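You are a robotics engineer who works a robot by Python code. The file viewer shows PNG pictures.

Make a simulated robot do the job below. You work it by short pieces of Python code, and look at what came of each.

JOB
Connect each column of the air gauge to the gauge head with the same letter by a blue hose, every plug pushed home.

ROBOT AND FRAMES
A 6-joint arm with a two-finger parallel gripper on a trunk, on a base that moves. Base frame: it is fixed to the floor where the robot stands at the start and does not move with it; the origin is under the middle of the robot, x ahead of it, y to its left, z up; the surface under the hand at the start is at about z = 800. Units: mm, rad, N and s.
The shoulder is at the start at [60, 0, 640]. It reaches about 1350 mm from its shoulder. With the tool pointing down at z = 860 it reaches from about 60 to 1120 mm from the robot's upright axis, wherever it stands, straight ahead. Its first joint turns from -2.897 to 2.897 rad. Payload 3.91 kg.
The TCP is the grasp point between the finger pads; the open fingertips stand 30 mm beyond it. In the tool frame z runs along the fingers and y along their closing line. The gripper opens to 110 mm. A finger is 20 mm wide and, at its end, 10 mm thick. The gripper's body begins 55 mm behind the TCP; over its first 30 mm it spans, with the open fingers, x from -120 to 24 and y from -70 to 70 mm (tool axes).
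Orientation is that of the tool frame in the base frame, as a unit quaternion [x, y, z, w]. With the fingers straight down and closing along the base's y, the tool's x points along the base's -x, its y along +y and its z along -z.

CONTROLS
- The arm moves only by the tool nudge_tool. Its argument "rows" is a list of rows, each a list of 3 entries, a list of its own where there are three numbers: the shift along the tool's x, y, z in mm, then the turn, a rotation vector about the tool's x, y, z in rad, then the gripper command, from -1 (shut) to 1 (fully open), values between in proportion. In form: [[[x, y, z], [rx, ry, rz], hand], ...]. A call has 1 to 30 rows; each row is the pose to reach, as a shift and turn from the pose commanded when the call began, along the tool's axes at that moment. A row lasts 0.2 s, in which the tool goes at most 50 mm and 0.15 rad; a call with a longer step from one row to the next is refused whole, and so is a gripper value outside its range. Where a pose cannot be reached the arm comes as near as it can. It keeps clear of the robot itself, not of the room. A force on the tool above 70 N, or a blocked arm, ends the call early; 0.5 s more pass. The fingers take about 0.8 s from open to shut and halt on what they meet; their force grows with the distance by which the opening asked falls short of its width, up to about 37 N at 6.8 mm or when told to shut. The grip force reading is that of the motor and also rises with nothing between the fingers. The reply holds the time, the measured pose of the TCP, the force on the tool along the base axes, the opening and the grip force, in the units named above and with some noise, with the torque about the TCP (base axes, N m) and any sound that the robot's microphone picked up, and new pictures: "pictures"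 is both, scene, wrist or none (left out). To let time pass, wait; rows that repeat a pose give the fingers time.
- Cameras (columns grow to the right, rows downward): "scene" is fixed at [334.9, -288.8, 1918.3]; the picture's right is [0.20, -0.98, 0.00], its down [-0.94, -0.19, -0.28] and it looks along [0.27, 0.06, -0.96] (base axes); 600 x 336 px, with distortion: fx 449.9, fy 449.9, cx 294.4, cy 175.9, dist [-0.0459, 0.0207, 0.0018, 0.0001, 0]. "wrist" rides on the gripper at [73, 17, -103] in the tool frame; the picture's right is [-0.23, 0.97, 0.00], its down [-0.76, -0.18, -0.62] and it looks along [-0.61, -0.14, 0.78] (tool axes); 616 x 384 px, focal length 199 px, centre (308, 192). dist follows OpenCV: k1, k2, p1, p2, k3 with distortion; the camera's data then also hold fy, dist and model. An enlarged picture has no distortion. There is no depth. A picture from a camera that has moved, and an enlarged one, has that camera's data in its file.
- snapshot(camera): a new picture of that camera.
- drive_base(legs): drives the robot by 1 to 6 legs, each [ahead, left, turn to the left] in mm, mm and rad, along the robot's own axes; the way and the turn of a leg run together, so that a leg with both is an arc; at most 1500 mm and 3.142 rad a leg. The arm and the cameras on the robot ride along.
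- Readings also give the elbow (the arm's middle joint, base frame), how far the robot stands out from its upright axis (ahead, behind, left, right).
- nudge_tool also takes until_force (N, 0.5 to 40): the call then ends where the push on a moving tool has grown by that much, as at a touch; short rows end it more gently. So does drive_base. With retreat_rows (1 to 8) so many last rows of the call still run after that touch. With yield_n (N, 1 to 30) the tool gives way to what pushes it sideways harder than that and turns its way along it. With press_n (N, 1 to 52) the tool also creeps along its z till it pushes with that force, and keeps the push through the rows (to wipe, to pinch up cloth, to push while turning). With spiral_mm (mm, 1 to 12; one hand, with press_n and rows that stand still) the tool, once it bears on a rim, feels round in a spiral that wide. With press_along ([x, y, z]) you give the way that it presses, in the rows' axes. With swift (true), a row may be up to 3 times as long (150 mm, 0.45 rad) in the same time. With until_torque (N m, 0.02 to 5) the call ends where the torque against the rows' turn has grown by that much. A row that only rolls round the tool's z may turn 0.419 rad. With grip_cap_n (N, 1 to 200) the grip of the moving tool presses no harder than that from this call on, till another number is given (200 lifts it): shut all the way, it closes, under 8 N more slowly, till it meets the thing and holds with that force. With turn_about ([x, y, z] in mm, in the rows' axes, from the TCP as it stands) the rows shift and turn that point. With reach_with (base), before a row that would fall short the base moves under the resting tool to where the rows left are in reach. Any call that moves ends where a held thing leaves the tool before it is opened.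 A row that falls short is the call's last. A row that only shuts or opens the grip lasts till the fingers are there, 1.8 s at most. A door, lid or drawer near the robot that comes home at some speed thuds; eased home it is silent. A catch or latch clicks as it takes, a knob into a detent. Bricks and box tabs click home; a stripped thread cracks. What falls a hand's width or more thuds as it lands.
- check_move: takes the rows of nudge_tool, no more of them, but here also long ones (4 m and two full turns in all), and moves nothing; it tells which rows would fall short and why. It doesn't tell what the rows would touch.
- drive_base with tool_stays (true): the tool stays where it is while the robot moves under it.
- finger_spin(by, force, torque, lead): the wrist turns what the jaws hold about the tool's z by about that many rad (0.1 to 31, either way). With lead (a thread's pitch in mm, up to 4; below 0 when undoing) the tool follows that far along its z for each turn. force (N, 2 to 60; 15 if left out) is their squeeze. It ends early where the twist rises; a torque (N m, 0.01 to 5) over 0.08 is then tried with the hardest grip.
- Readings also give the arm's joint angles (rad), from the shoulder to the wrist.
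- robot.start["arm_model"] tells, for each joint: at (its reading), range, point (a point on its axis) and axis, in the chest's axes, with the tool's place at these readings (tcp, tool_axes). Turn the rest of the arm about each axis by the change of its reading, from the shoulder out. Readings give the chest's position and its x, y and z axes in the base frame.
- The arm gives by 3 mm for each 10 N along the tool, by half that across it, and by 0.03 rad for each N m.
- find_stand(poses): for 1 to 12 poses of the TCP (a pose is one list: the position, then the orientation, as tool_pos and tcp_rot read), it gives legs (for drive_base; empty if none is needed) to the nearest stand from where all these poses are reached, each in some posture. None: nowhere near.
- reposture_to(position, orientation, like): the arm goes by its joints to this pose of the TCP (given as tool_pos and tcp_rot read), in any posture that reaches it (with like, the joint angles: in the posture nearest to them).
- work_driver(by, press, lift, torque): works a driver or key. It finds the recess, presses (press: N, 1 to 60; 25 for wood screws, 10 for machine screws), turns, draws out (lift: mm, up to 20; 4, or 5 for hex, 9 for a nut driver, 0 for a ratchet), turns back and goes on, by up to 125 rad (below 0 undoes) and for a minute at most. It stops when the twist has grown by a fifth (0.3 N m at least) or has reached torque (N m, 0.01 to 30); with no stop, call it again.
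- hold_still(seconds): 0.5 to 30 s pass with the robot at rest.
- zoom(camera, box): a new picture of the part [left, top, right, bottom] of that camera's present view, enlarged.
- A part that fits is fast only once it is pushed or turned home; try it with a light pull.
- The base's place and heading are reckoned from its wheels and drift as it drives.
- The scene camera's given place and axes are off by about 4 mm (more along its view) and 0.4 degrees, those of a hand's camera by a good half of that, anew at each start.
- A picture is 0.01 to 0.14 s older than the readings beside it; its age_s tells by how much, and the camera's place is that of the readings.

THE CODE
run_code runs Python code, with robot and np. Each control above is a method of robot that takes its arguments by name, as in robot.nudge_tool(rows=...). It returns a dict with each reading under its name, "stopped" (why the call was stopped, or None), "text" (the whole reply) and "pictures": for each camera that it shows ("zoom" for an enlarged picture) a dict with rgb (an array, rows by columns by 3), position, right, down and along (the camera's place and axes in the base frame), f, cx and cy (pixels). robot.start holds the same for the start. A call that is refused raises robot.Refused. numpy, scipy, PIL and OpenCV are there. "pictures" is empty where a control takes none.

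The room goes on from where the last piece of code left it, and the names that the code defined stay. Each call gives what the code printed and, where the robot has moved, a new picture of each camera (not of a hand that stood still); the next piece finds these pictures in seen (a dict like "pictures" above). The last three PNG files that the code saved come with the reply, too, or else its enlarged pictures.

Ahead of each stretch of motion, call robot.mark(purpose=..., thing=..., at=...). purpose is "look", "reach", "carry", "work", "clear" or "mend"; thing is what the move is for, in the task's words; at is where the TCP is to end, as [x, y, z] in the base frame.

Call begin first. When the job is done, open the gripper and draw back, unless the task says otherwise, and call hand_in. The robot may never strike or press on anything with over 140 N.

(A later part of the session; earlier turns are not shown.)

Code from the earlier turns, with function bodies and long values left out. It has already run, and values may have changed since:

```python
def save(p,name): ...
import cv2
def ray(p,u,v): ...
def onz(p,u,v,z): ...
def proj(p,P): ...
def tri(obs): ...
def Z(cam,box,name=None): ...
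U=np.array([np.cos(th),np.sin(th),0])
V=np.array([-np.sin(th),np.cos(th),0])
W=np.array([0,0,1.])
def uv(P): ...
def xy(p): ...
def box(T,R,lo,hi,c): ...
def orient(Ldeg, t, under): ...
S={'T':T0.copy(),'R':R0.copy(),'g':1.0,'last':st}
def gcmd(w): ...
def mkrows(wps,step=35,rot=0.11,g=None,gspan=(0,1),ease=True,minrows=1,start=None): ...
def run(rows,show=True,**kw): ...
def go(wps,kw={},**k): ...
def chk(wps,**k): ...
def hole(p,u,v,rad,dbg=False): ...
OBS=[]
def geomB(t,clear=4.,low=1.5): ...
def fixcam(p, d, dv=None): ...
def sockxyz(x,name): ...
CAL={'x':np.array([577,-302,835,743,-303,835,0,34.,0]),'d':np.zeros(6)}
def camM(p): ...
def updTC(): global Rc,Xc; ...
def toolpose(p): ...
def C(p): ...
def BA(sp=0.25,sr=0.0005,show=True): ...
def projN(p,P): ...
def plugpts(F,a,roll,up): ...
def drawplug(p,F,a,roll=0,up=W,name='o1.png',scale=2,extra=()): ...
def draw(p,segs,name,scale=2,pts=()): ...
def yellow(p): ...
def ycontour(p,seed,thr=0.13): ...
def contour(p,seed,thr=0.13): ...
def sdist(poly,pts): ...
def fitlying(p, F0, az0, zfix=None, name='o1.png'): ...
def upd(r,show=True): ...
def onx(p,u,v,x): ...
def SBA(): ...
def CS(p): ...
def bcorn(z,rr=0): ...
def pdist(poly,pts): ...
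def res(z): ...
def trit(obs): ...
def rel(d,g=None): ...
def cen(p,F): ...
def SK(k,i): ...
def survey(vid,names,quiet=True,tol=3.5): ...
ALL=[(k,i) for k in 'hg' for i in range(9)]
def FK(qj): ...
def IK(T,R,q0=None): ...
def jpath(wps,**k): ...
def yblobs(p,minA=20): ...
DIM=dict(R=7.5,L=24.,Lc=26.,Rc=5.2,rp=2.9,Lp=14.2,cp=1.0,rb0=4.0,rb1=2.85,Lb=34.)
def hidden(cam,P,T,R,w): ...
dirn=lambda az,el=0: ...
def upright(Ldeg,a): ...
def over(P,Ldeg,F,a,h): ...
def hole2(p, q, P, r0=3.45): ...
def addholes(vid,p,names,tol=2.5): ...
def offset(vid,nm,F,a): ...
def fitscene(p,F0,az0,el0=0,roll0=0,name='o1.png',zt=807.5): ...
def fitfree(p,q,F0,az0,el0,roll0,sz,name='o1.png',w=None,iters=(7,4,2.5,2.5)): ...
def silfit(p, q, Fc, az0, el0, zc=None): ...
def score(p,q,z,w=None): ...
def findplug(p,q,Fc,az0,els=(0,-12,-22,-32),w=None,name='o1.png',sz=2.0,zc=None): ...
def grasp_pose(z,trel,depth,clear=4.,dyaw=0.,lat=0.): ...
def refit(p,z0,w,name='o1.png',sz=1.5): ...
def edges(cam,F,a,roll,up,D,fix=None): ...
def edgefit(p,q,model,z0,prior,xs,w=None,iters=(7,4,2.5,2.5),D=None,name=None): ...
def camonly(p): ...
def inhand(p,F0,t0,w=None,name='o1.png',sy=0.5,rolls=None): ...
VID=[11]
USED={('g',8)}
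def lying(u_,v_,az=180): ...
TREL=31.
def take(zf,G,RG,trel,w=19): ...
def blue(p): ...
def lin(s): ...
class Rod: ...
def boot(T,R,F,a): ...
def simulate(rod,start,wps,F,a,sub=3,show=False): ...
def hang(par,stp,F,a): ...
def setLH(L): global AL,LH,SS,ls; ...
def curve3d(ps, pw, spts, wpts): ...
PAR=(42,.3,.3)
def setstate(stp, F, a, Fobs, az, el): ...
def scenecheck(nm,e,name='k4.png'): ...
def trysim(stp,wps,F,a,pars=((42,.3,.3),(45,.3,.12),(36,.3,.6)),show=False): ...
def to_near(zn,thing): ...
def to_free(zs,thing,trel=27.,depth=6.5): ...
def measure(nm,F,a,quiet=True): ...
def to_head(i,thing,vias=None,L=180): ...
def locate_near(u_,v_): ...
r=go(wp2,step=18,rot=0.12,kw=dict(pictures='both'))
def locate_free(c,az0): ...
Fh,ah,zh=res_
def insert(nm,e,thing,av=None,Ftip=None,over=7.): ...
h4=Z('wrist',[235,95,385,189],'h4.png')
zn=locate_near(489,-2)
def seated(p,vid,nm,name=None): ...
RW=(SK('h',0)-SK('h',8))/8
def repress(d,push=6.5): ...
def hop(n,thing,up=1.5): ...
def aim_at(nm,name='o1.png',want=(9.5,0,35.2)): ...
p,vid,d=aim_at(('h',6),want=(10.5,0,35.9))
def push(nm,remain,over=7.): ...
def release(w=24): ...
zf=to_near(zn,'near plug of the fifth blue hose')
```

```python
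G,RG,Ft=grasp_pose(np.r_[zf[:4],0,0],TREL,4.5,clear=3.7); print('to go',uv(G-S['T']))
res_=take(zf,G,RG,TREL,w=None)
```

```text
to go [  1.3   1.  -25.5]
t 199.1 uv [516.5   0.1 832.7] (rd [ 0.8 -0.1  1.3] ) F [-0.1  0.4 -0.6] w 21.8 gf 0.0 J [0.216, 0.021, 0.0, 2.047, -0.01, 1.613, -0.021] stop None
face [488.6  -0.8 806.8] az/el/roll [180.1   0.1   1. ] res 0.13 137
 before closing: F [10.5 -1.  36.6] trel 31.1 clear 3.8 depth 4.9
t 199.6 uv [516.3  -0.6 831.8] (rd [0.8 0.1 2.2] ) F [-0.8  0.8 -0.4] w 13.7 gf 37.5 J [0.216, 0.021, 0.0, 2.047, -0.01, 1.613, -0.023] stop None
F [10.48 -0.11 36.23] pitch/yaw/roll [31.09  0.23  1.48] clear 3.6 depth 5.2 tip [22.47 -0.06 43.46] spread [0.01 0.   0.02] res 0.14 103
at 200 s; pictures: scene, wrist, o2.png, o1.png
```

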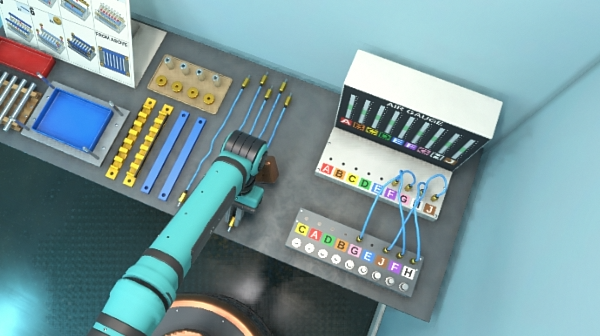

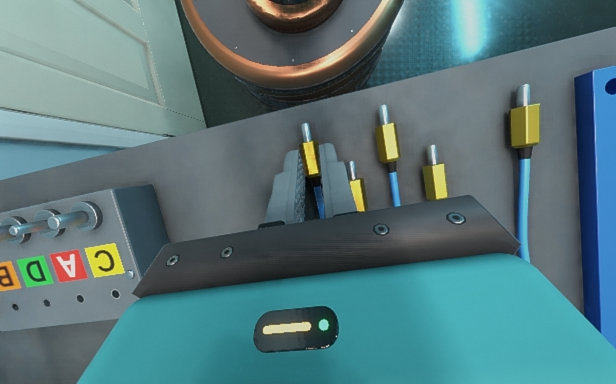

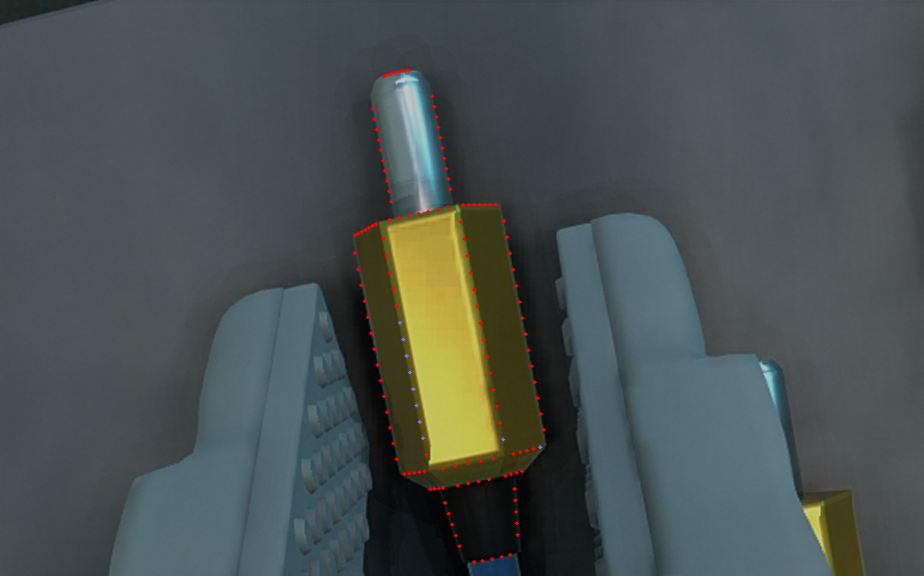

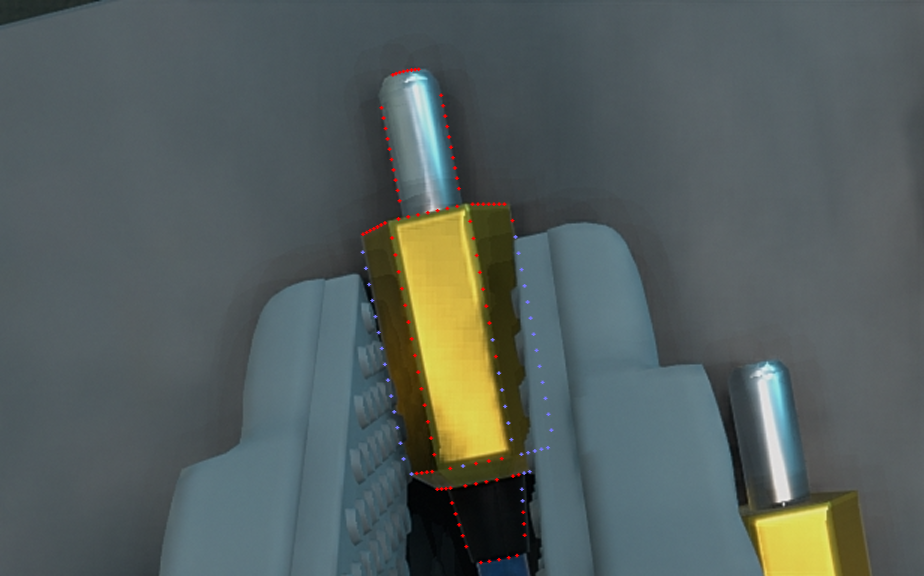

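```python
def to_gauge(i,thing,pull=(440,1025),left=0.):
    global Fh,ah
    Th,Rh=over(SK('g',i),134,Fh,ah,9.5); T,R=S['T'].copy(),S['R'].copy(); v0=uv(T)[1]; vs=uv(SK('g',i))[1]
    robot.mark(purpose='carry',thing=thing,at=Th.tolist())
    wp1=[(T+xy([-3,-2,40]),R),(xy([(uv(T)[0]+pull[0])/2,v0-15,962]),orient(3,12,False)),(xy([pull[0],v0-48,pull[1]]),orient(187,10,True)),(xy([pull[0]+52,(v0-48+vs+100+left)/2-22,997]),orient(207,11,True)),(xy([590,vs+100+left,948]),orient(212,16,True))]
    wp2=[(xy([655,vs+85+left,913]),orient(178,34,True)),(Th+xy([-22,34,10]),orient(141,47,True)),(Th,Rh)]
    rod=Rod(*PAR).init(*boot(T,R,Fh,ah)); simulate(rod,(T,R),wp1+wp2,Fh,ah,sub=2); print('model',rod.plug().round())
    rows=mkrows(wp1+wp2,step=31,rot=0.135); print('rows',len(rows))
    if len(rows)<=30:
        jpath(wp1+wp2,step=31,rot=0.135); c=robot.check_move(rows=rows)['text']; print(c); assert 'every row' in c
        r=go(wp1+wp2,step=31,rot=0.135,kw=dict(pictures='both'))
    else:
        r=go(wp1,step=29,rot=0.125,kw=dict(pictures='wrist')); jpath(wp2,step=19,rot=0.125)
        r=go(wp2,step=19,rot=0.125,kw=dict(pictures='both'))
    print([l for l in r['text'].split('\n') if 'reach' in l])
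Fh,ah,zh=res_
to_gauge(4,'fifth blue hose to column E')
k3=Z('scene',[245,110,455,270],'k3.png')
F2,a2_,e,av=measure(('g',4),Fh,ah)
```

```text
model [710. -21. 807.  98. -17.]
rows 32
t 203.7 uv [ 590.3 -204.2  949.5] (rd [ 0.6 -0.1 -0.1] ) F [-1.4  0.4  0.1] w 13.7 gf 37.1 J [0.668, -0.082, 0.0, 1.895, 0.262, 1.189, -1.117] stop None
  rows 18 err [0.3 0.6 1.5] mrad [ 0.1 -4.8  2.6]
n 15 min [ 0.5  -0.08  1.9  -1.41  0.41 -1.08] max [0.66 0.05 2.05 0.38 1.15 1.67] maxstep [0.03 0.02 0.02 0.31 0.09 0.33]
t 207.8 uv [ 726.5 -285.8  886.5] (rd [-2.4 -0.4  0.4] ) F [ 0.3  0.3 -1.5] w 13.7 gf 37.2 J [0.499, 0.042, 0.0, 2.056, -1.417, 0.426, 1.67] stop None
  rows 15 err [3.4 0.4 0. ] mrad [-1.5 -1.8  2.7]
[]
dv [-0.6  -0.12  0.25] [('g', 2), ('g', 3), ('g', 4)]
F [10.7  -0.12 36.1 ] pitch/yaw/roll [30.85 -0.08  0.23] clear 3.7 depth 5.4 tip [22.71 -0.14 43.28] spread [0. 0. 0.] res 0.19 104
 tip moved in hand [ 0.2 -0.1 -0.2]
 old:tip-socket uv [2.83 0.29 9.84] in L,y [-1.77  2.2 ] axis [  0.11  -0.08 -57.3 ]
 new:tip-socket uv [2.58 0.43 9.72] in L,y [-1.49  2.12] axis [ -0.28  -0.13 -57.3 ]
at 208 s; pictures: scene, wrist, k3.png, o1.png
```

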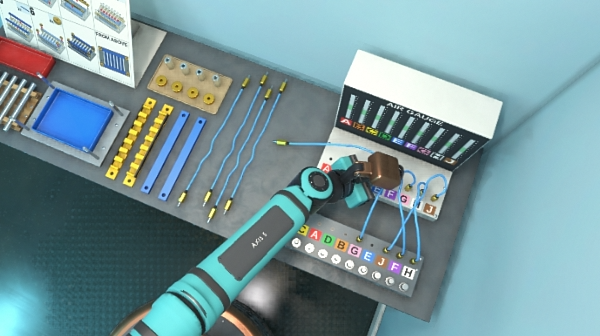

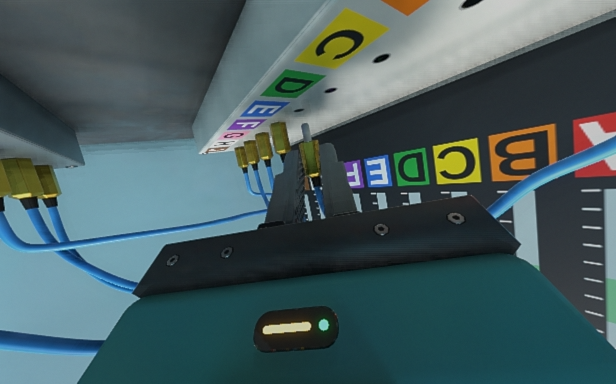

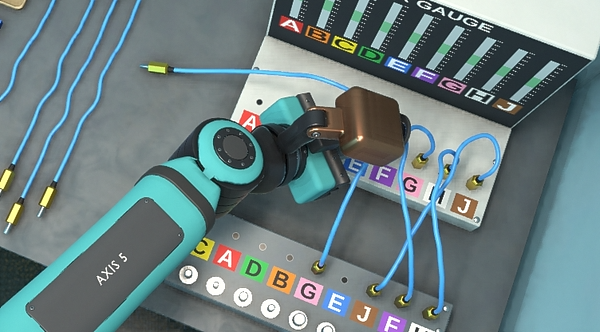

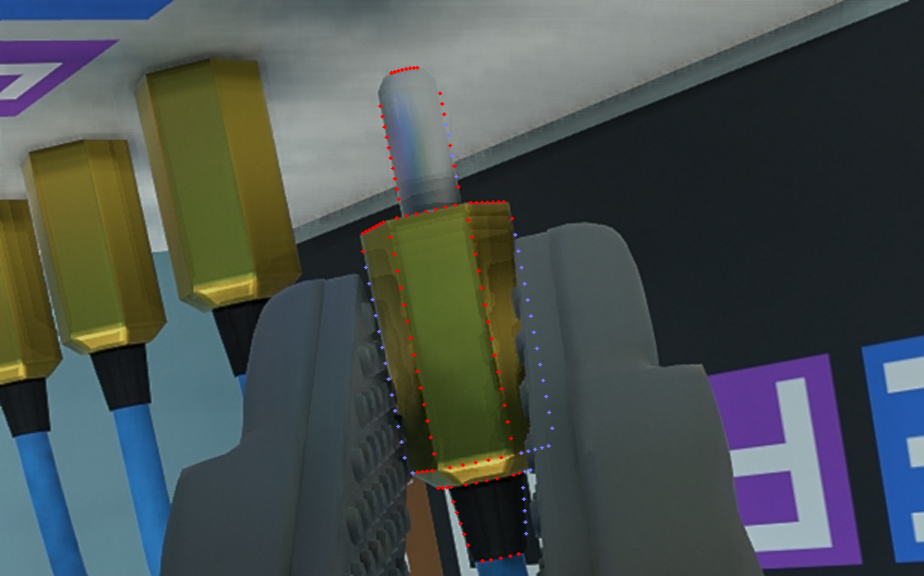

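```python
p=Z('wrist',[215,115,318,179],'h4.png')
for i in (5,6,7,8): seated(p,VID[0]-1,('g',i))
ok=insert(('g',4),e,'push the plug into the socket of column E',av,F2+14*a2_)
h3=Z('wrist',[232,112,372,200],'h3.png')
zs=locate_free((282,144),103)
```

```text
('g', 5) face-socket [ 0.09  0.24 -0.01] res 0.43 114
('g', 6) face-socket [ 0.03 -0.19 -0.12] res 0.40 126
('g', 7) face-socket [0.09 0.36 1.92] res 0.21 98
('g', 8) face-socket [-0.55 -0.39 -0.18] res 0.38 116
t 209.2 uv [ 723.1 -286.4  872. ] (rd [-0.5 -0.4  1. ] ) F [1.5 0.1 1.8] w 13.7 gf 36.7 J [0.501, 0.047, 0.0, 2.079, -1.484, 0.421, 1.742] stop None
 entered by 4.8
t 210.4 uv [ 723.1 -284.6  861.8] (rd [-1.6 -0.4  1.4] ) F [ 2.6 -2.  17.8] w 13.7 gf 37.1 J [0.499, 0.058, 0.0, 2.094, -1.574, 0.424, 1.836] stop None
 left -0.9 snap True ['heard: snap']
t 211.3 uv [ 722.9 -286.7  862.4] (rd [-0.4 -0.1  1.3] ) F [-0.3  1.1 -6.6] w 13.7 gf 36.8 J [0.503, 0.056, 0.0, 2.086, -1.497, 0.417, 1.759] stop None
 pull 6.6 N, rose 0.5 []
  cand 0.526 0.31 [748.2 -18.9 789.6] [105.  -13.7 -17.2]
  cand 0.519 0.35 [741.9 -22.5 809.3] [104.  -16.2  42.2]
  cand 0.518 0.35 [741.9 -22.5 809.3] [104.  -16.2 -17.9]
face [748.2 -18.9 789.6] az/el/roll [105.  -13.7 -17.2] res 0.31 143
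FREE [742.3 -22.3 807.9] [104.1 -16.  -17.8]
at 211 s; pictures: scene, wrist, h4.png, h3.png, k1.png
```

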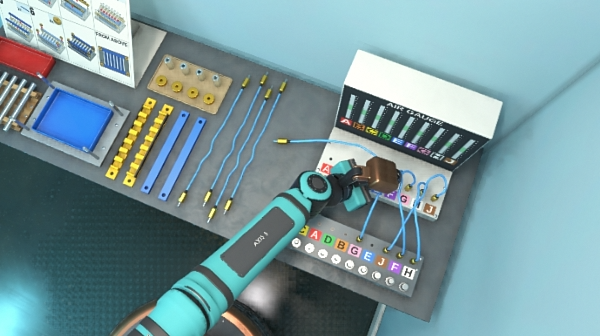

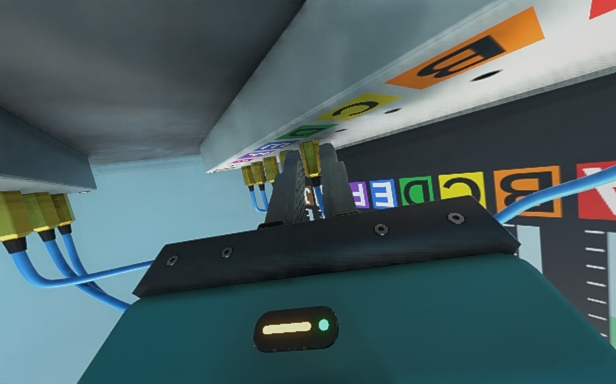

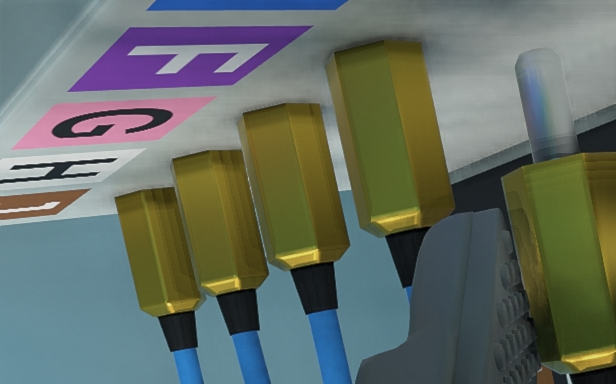

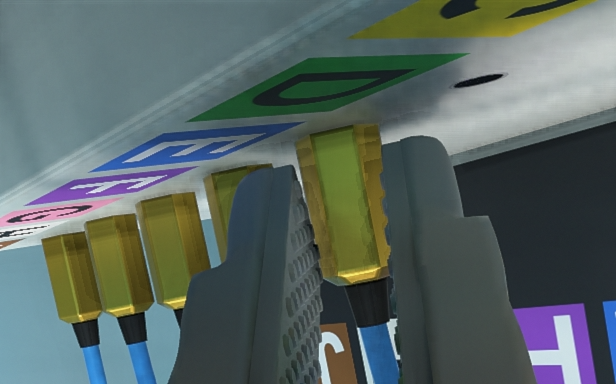

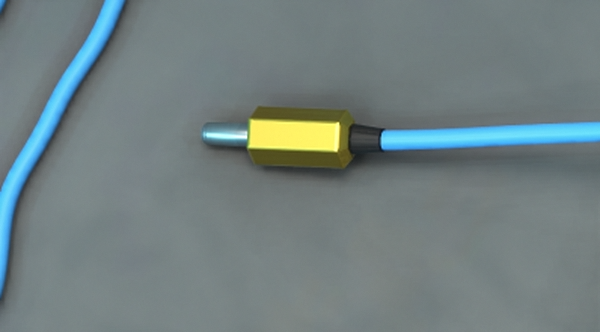

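```python
vid=VID[0]; VID[0]+=1; print(survey(vid,[n for n in ALL if n not in USED],quiet=False)); BA(sp=0.8,sr=0.001,show=False)
p=Z('wrist',[228,122,348,197],'h4.png')
for i in (4,6,7,8): seated(p,vid,('g',i),name='o1.png' if i==4 else None)
for i in (7,8): seated(h4,[o[0] for o in OBS if o[1]['position'].tolist()==h4['position'].tolist()][0],('g',i))
k3=Z('scene',[375,150,465,235],'k3.png')
```

```text
('g', 1) off [-2.6  0.2] size 1.00 res 0.30 sc 1.72 REJ
('g', 2) off [-2.6  1.1] size 1.00 res 0.16 sc 1.59 ok
('g', 3) off [-2.7  1.9] size 1.00 res 0.14 sc 1.30 ok
2
('g', 4) face-socket [ 0.48 -0.32 -0.22] res 0.34 111
('g', 6) face-socket [ 0.05 -0.26  0.12] res 0.21 62
('g', 7) face-socket [ 0.12 -0.23 -0.18] res 0.27 68
('g', 8) face-socket [-0.05 -0.5  -0.34] res 0.25 107
('g', 7) face-socket [ 0.08  1.17 -0.26] res 0.28 84
('g', 8) face-socket [-0.2  -1.54 -0.35] res 0.69 92
at 211 s; pictures: h4.png, o1.png, k3.png
```

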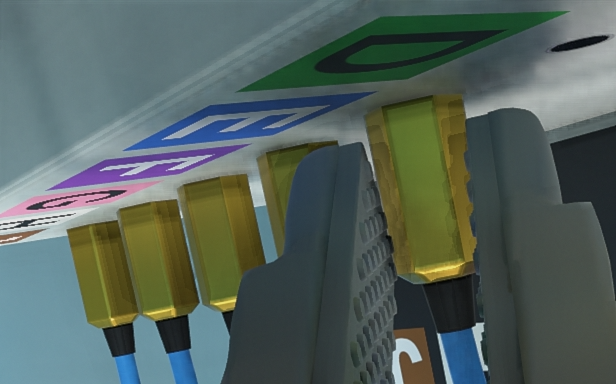

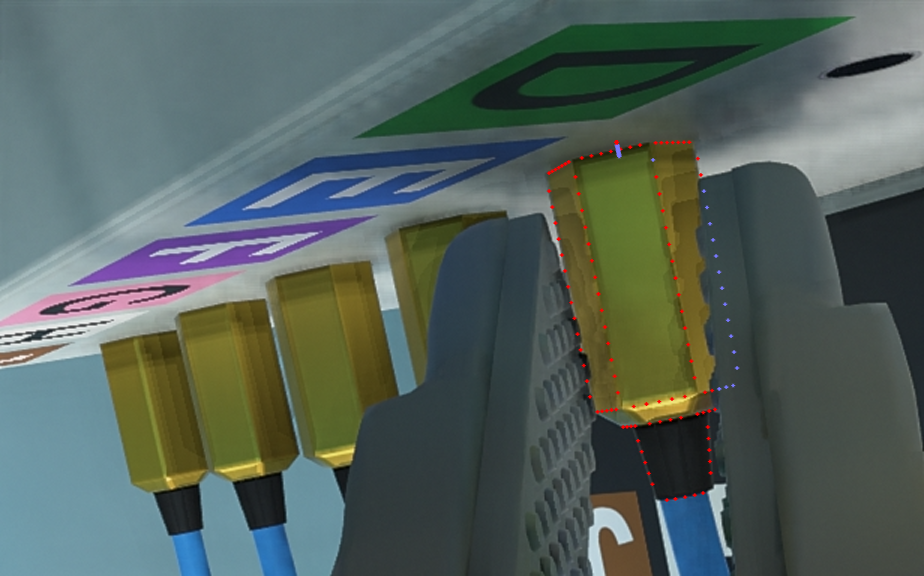

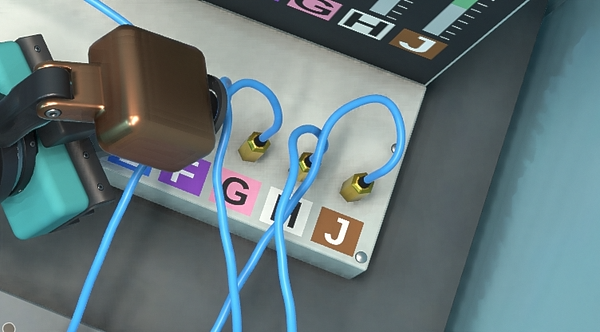

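```python
def seated(p,vid,nm,name=None):
    q=fixcam(p,CAL['d'],CAL['dv'].get(vid)); P=sockxyz(CAL['x'],nm); out=[]
    D2={**DIM,'rp':0.01,'Lp':1.6,'cp':0.0}; mdl=lambda z:(z[:3],-W,z[3],U,D2)
    if '_im' not in p: p['_im']=cv2.GaussianBlur(np.log(p['rgb'].astype(np.float32)+15),(0,0),0.9)
    def sc(z):
        Pp,Tn,K=edges(q['position'],*mdl(z)); x=projN(q,Pp); tn=projN(q,Pp+1e-2*Tn/np.linalg.norm(Tn,axis=1)[:,None])-x
        tn/=np.linalg.norm(tn,axis=1)[:,None]+1e-12; N=np.stack([-tn[:,1],tn[:,0]],1)
        f=lambda y:cv2.remap(p['_im'],(y[None,:,0]-.5).astype(np.float32),(y[None,:,1]-.5).astype(np.float32),cv2.INTER_LINEAR,borderMode=cv2.BORDER_REPLICATE)[0]
        g=np.minimum(np.linalg.norm(f(x+.8*N)-f(x-.8*N),axis=1),0.5); h=abs(Tn[:,2])<1e-3
        return float(np.sqrt(g[h]).mean()+.5*np.sqrt(g[~h]).mean())
    for ro in np.radians([0,15,30,45]):
        for dz in (0,1.,2.):
            z,md,n=edgefit(p,q,mdl,np.r_[P+W*dz,ro],lambda z:np.r_[(z[:2]-P[:2])/.5],[1,1,1,.05],iters=(5,3,2.5)); out.append((sc(z),z))
    out.sort(key=lambda o:-o[0]); z=out[0][1]
    if name: edgefit(p,q,mdl,z,lambda z:np.r_[(z[:2]-P[:2])/.5],[1,1,1,.05],iters=(2.5,),name=name)
    alt=[o for o in out if abs(o[1][2]-z[2])>.7]
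    print(nm,'face above plate %.2f (score %.2f)'%(z[2]-P[2],out[0][0]),'| next %.2f (%.2f)'%(alt[0][1][2]-P[2],alt[0][0]) if alt else '')
k2=to_free(zs,'free plug of the hose of column E')
zf=refit(k2,zs,22.5)
k3=Z('scene',[330,130,470,280],'k3.png')
```

```text
G [746.8 -39.9 838.9] housing [ 779.2 -168.7  867.2] tips [np.float64(807.6), np.float64(811.4)]
n 15 min [ 0.27 -0.06  1.68 -1.5   0.43  1.14] max [0.49 0.22 2.12 0.18 1.31 1.77] maxstep [0.03 0.05 0.07 0.25 0.12 0.2 ]
t 215.7 uv [746.1 -39.9 869.3] (rd [-1.  -1.3 -0.5] ) F [ 0.4  0.2 -0.2] w 22.0 gf 0.1 J [0.325, 0.206, 0.0, 1.702, 0.187, 1.306, 1.141] stop None
  rows 15 err [-0.7  0.   0.4] mrad [ 2.7  0.8 -3.5]
face [742.4 -20.3 807.8] az/el/roll [104.4 -15.1 -17.2] res 0.17 127
at 216 s; pictures: scene, wrist, k2.png, o1.png, k3.png
```

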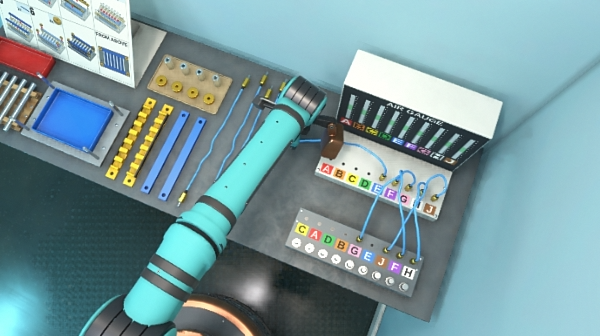

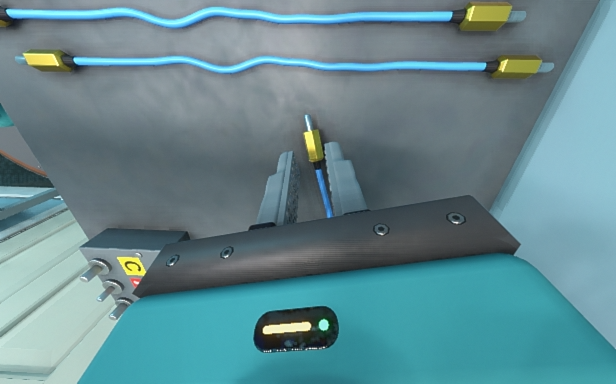

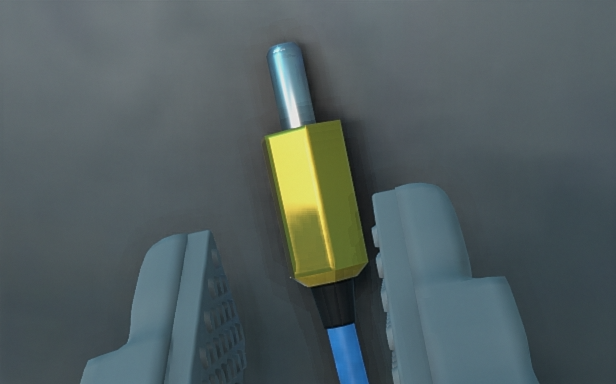

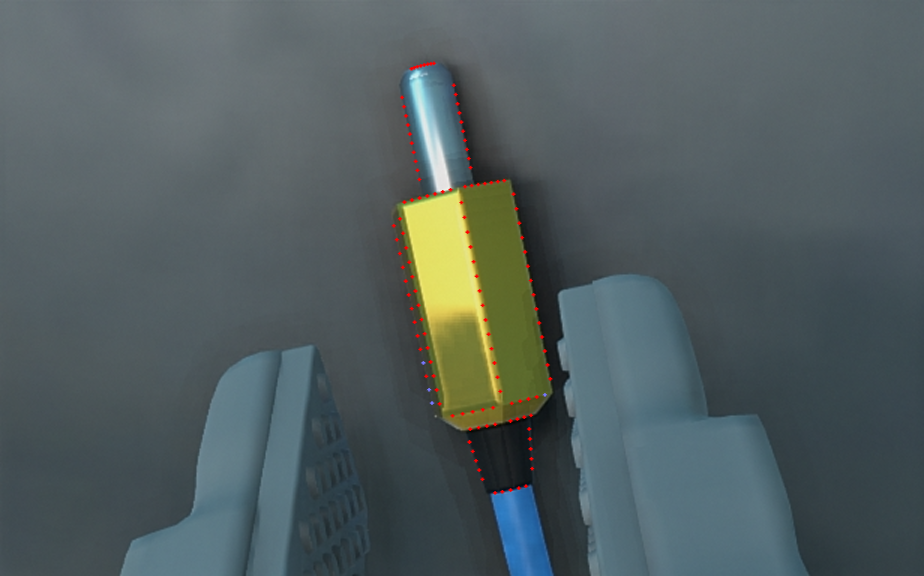

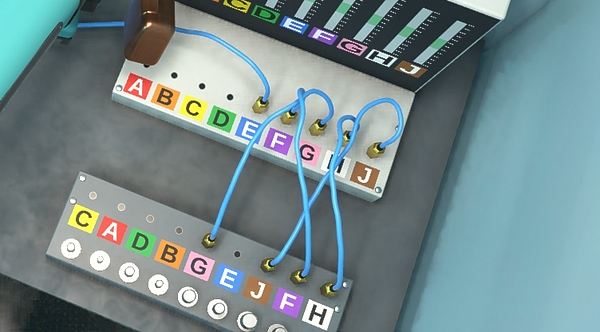

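```python
G,RG,Ft=grasp_pose(zf,27,7.0,clear=3.7); print('to go',uv(G-S['T']))
res_=take(zf,G,RG,27,w=None)
```

```text
to go [  1.    1.2 -31.3]
t 217.4 uv [748.6 -38.2 836.9] (rd [-0.1 -1.4 -0.4] ) F [ 0.6 -0.4  1.1] w 22.0 gf 0.1 J [0.325, 0.227, 0.0, 1.737, 0.199, 1.258, 1.119] stop None
face [744.3 -20.2 807.4] az/el/roll [104.8 -10.8 -21.5] res 0.77 103
 before closing: F [12.1  0.4 32.6] trel 22.5 clear 2.9 depth 6.1
t 218.0 uv [747.4 -39.3 835.8] (rd [ 1.5 -0.   0.4] ) F [-0.1 -0.6  1.4] w 13.3 gf 36.6 J [0.325, 0.229, 0.0, 1.735, 0.199, 1.26, 1.119] stop None
F [12.37 -0.08 32.54] pitch/yaw/roll [23.65 -0.3  -4.17] clear 3.2 depth 6.7 tip [25.19 -0.16 38.15] spread [0. 0. 0.] res 0.16 96
at 218 s; pictures: scene, wrist, o2.png, o1.png
```

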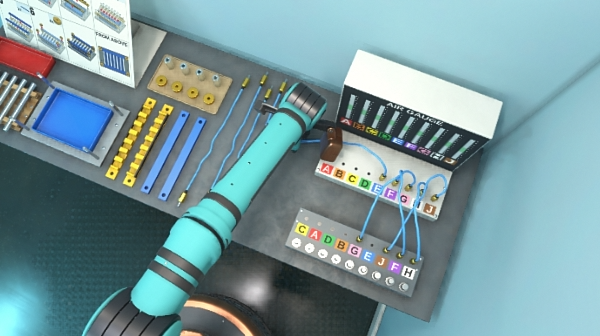

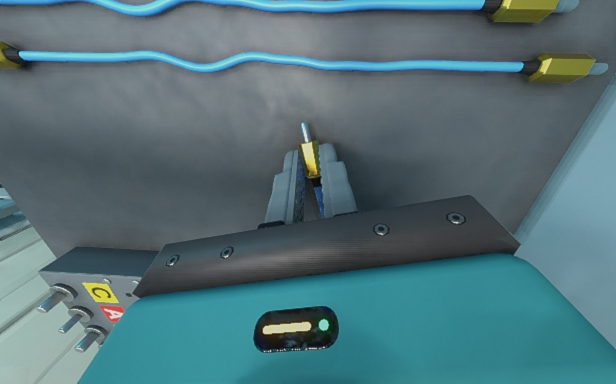

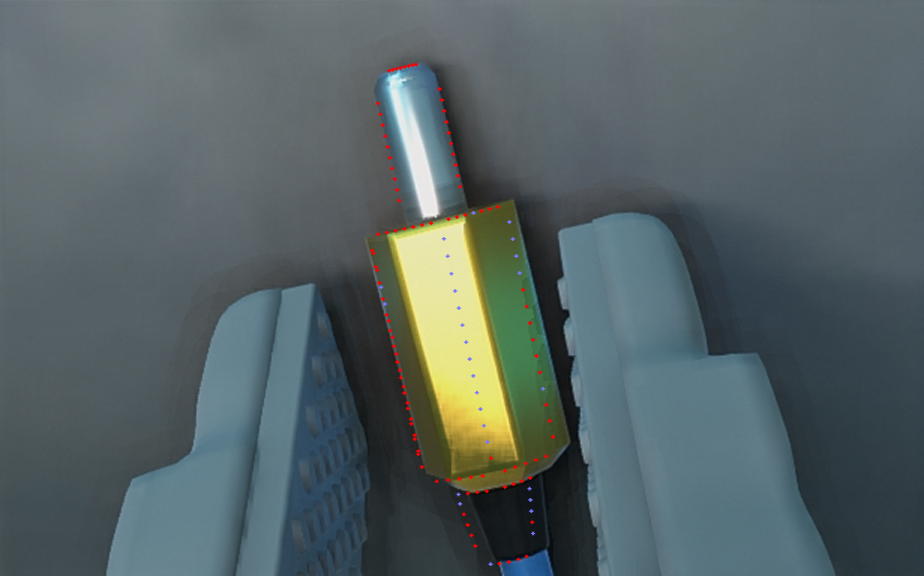

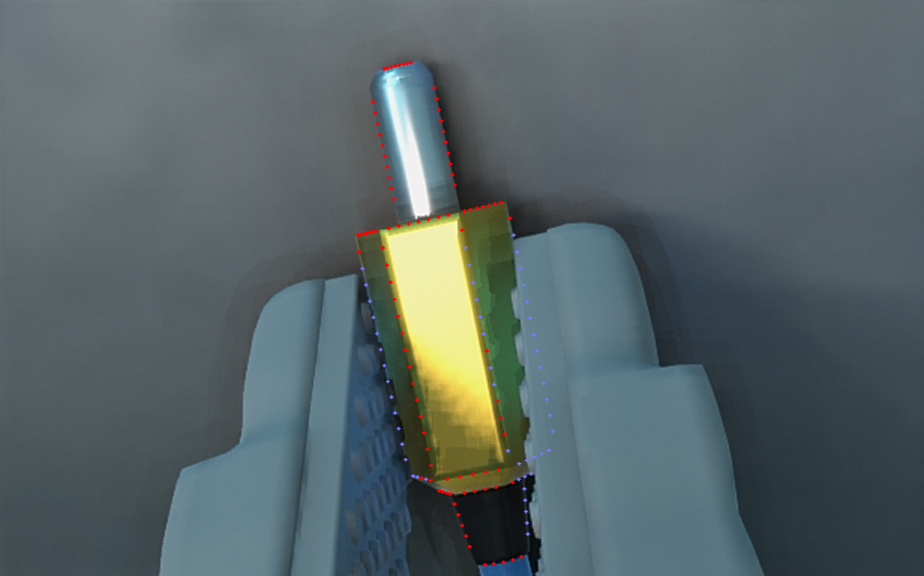

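```python
Fh,ah,zh=res_
Th,Rh=over(SK('h',5),180,Fh,ah,10.5)
to_head(5,'free plug of hose E to head E',vias=[(xy([620,-150,940]),orient(140,28,True)),(xy([548,-285,962]),orient(172,57,True)),(Th+xy([-2,2,45]),Rh)])
k3=Z('scene',[330,140,470,290],'k3.png')
F2,a2_,e,av=measure(('h',5),Fh,ah)
scenecheck(('h',5),e)
```

```text
n 23 min [ 0.32 -0.28  1.69 -0.3   0.46 -2.  ] max [1.05 0.23 2.27 1.57 1.33 1.13] maxstep [0.09 0.05 0.06 0.35 0.11 0.42]
t 219.9 uv [708.5 -73.2 904.2] (rd [ 0.3  1.2 -0.1] ) F [-0.4  0.5 -1.2] w 0.0 gf 29.1 J [0.335, 0.108, 0.0, 1.751, 0.037, 1.272, 1.012] stop stopped in row 8: the held thing left the tool; the commanded pose is now the measured one
  rows 23 err [157.6 266.1  20.2] mrad [  698.5  1031.3 -1003.7]
[]
dv [ 0.42 -1.12  2.45] [('h', 0), ('h', 1), ('h', 2)]
numpy/_core/fromnumeric.py:3860: RuntimeWarning: Mean of empty slice.
  return _methods._mean(a, axis=axis, dtype=dtype,
numpy/_core/_methods.py:144: RuntimeWarning: invalid value encountered in scalar divide
  ret = ret.dtype.type(ret / rcount)
F [ 9.01  0.   33.83] pitch/yaw/roll [16.01 -0.1  30.  ] clear 0.1 depth 1.6 tip [22.47 -0.02 37.69] spread [0.56 0.04 4.34] res 0.28 10
 tip moved in hand [-2.7  0.1 -0.5]
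 old:tip-socket uv [123.61 289.11  34.15] in L,y [216.88 228.3 ] axis [-20.85  48.82 -21.57]
 new:tip-socket uv [124.8  286.65  34.54] in L,y [214.15 228.44] axis [-21.76  51.04 -14.32]
at 220 s; pictures: scene, wrist, k3.png, o1.png, k4.png
```

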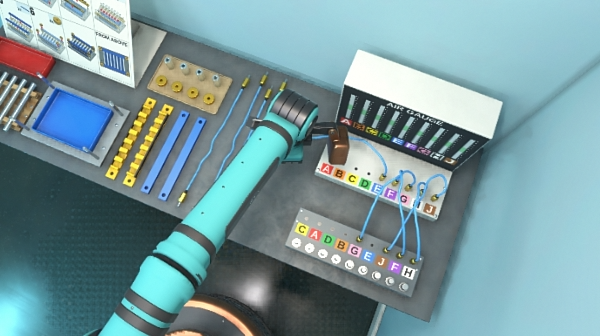

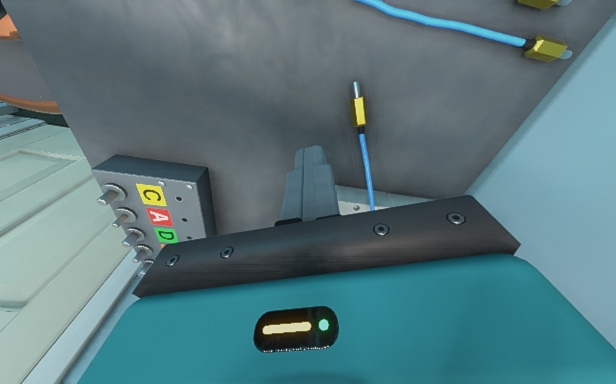

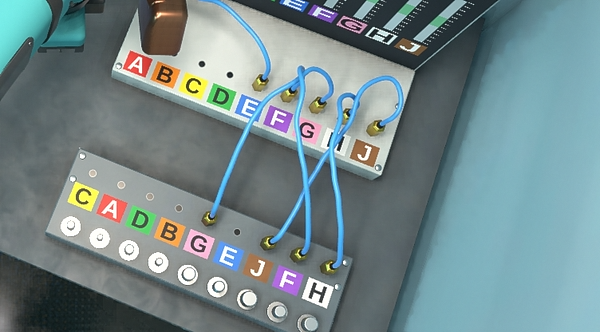

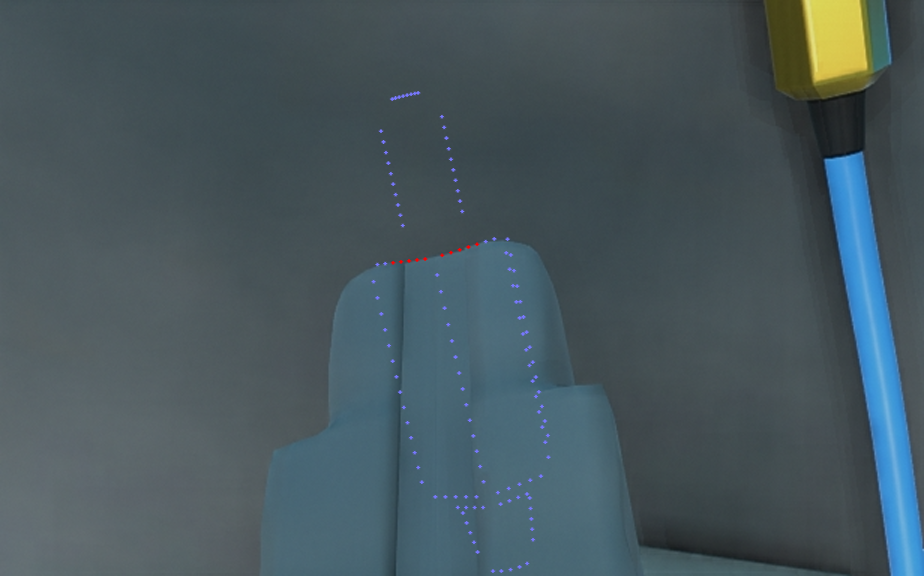

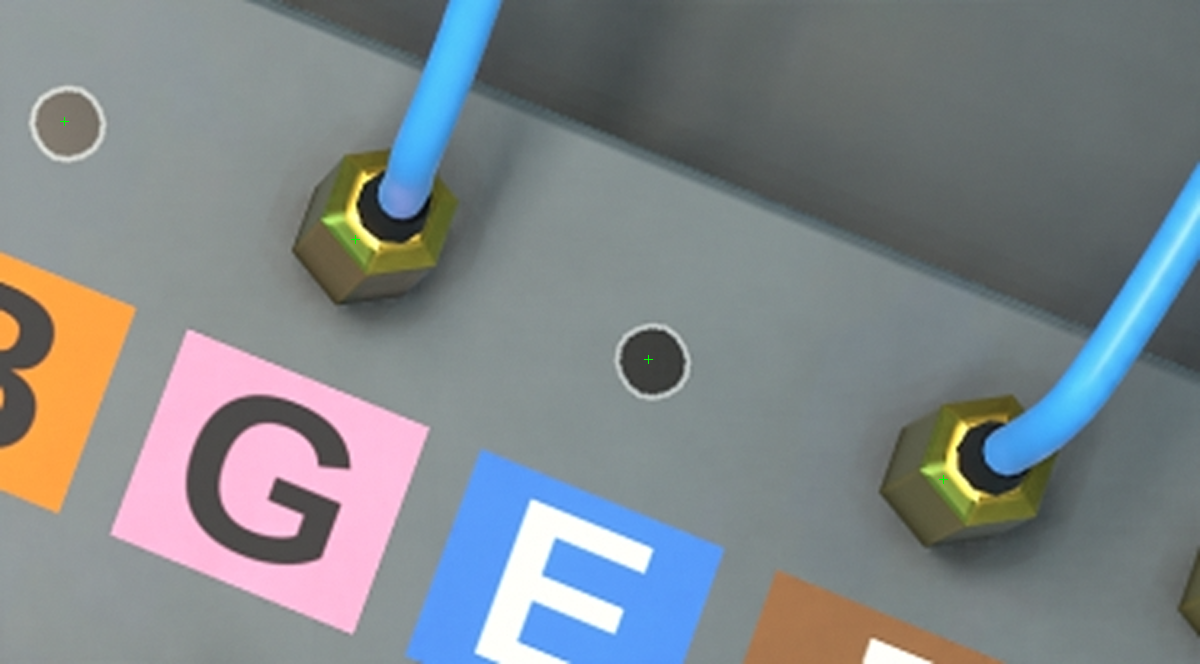

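```python
print(r is S['last'], S['last']['text'][-260:])
OBS[:]=[o for o in OBS if o[0]!=VID[0]-1]; BA(sp=0.8,sr=0.001,show=False)
k2=Z('wrist',[305,72,415,141],'k2.png')
b=max(yblobs(k2,300),key=lambda b:b[1])[0]; Pc=onz(C(k2),*b,811); print(uv(Pc))
zf=findplug(k2,C(k2),Pc,108,els=(0,-12,-22),sz=1.5)
k3=Z('wrist',[280,60,480,260],'k3.png')
```

```text
False , -0.5, 0.002]
stands out: [740.0, 305.0, 305.0, 344.0]
chest position: [63.8, -1.3, 639.1]
chest axes: [[1.0, 0.0, -0.0049], [0.0, 1.0, 0.0013], [0.0049, -0.0013, 1.0]]
stopped in row 8: the held thing left the tool; the commanded pose is now the measured one
[752.5 -46.8 811. ]
  cand 0.549 0.15 [748.9 -36.4 804.8] [112.8 -15.   -0.4]
  cand 0.549 0.15 [748.9 -36.4 804.7] [112.8 -15.  -60.4]
  cand 0.549 0.15 [748.9 -36.4 804.7] [112.8 -15.   -0.4]
face [748.9 -36.4 804.8] az/el/roll [112.8 -15.   -0.4] res 0.13 144
at 220 s; pictures: k2.png, o1.png, k3.png
```

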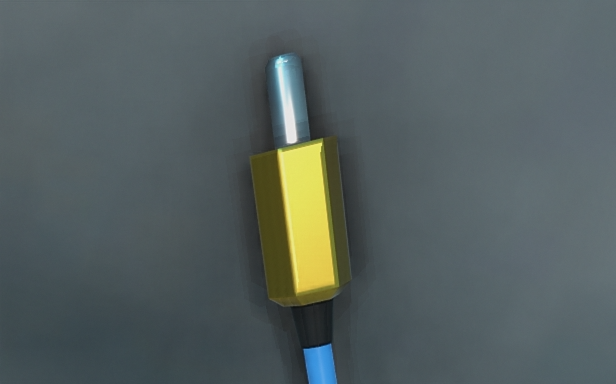

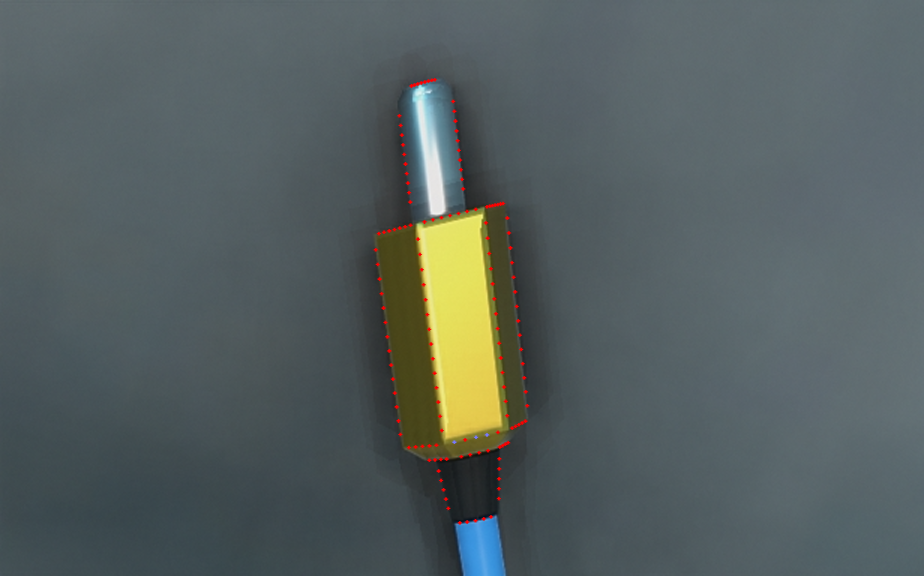

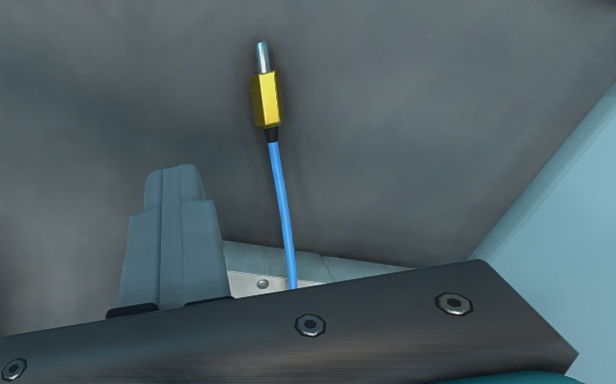

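```python
zs=zf.copy(); zs[:3]=onz(C(k2),*proj(C(k2),zf[:3]),806.)
DY=-8
G,RG,Ft=grasp_pose(zs,28,9.5,clear=3.7,dyaw=DY)
print('G',uv(G),'tips',[uv(G+RG@[x,0,30])[2].round(1) for x in(-10,10)],'housing',[uv(G+RG@c).round() for c in ([-125,10,-53],[-140,15,-110])],'wrist',uv(G-RG[:,2]*205))
robot.mark(purpose='mend',thing='regrip the free plug of hose E',at=G.tolist())
r=go([(G+W*52+xy([-12,-8,0]),RG),(G+W*30,RG)],step=18,g=gcmd(24),gspan=(0,.5),kw=dict(pictures='wrist'))
k2=Z('wrist',[252,106,372,181],'k2.png'); zf=refit(k2,zs,24)
G,RG,Ft=grasp_pose(zf,28,9.5,clear=3.7,dyaw=DY); print('to go',uv(G-S['T']))
```

```text
G [755.5 -55.  833.8] tips [np.float64(802.3), np.float64(806.8)] housing [array([ 799., -182.,  857.]), array([ 811., -207.,  909.])] wrist [ 767.3  -99.7 1033.5]
t 221.5 uv [752.8 -53.4 864.9] (rd [ 0.7 -0.8  1.8] ) F [-0.4  0.7  0.5] w 24.0 gf 0.0 J [0.351, 0.229, 0.0, 1.679, 0.22, 1.332, 1.103] stop None
  rows 6 err [-2.7  1.7  1.1] mrad [  5.3   2.8 -10.3]
face [746.3 -36.8 803.9] az/el/roll [113.6 -15.5  -5. ] res 0.29 143
to go [  0.6  -1.9 -33.1]
at 222 s; pictures: scene, wrist, k2.png, o1.png
```

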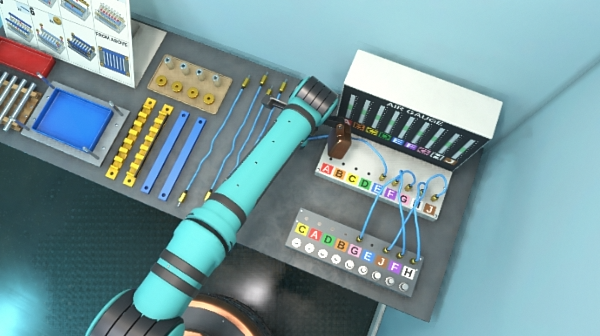

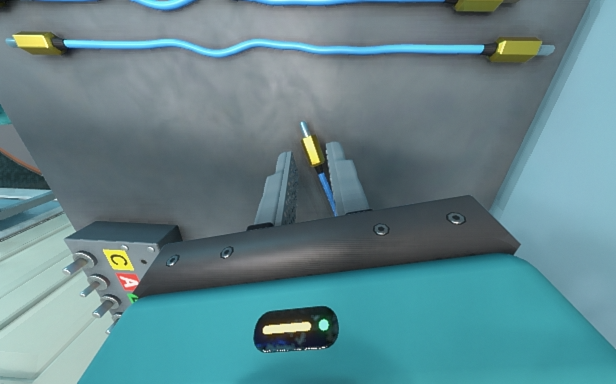

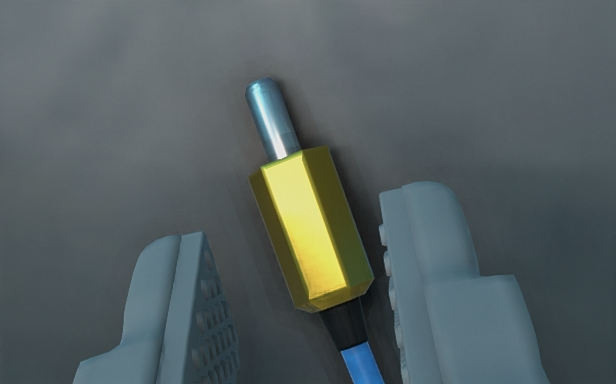

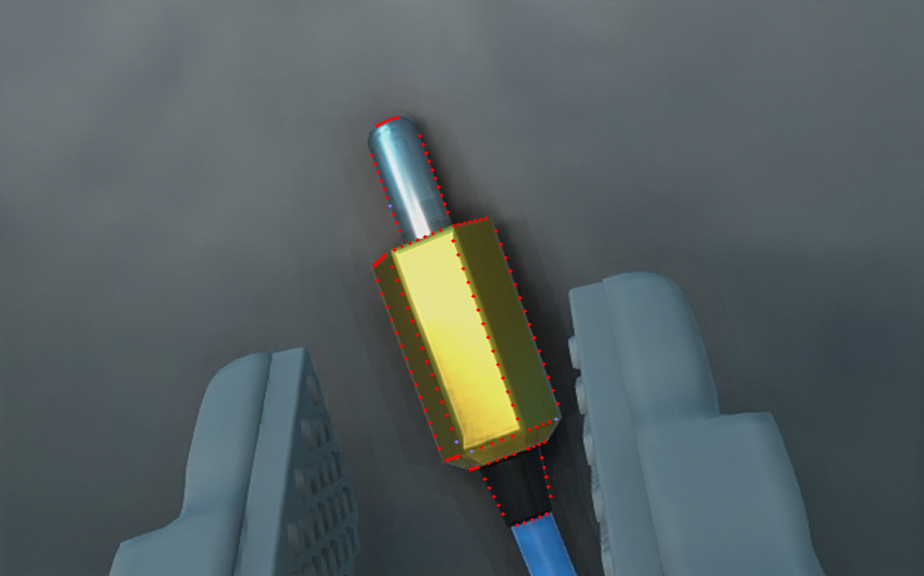

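```python
import inspect
print(S['T'],uv(S['T']),zf)
```

```text
[ 728.3 -197.9  864.9] [752.8 -53.4 864.9] [ 725.1 -180.4  803.9    2.    -0.3   -0.1]
at 222 s; pictures: none, as the robot has not moved
```

```python
pw=robot.snapshot(camera='wrist')['pictures']['wrist']
ps=robot.snapshot(camera='scene')['pictures']['scene']
from PIL import Image
Image.fromarray(pw['rgb']).resize((1232,768),Image.LANCZOS).save('w.png')
Image.fromarray(ps['rgb']).resize((1200,672),Image.LANCZOS).save('s.png')
p=Z('wrist',[252,106,372,181],'k2.png')
```

```text
at 222 s; pictures: w.png, s.png, k2.png
```

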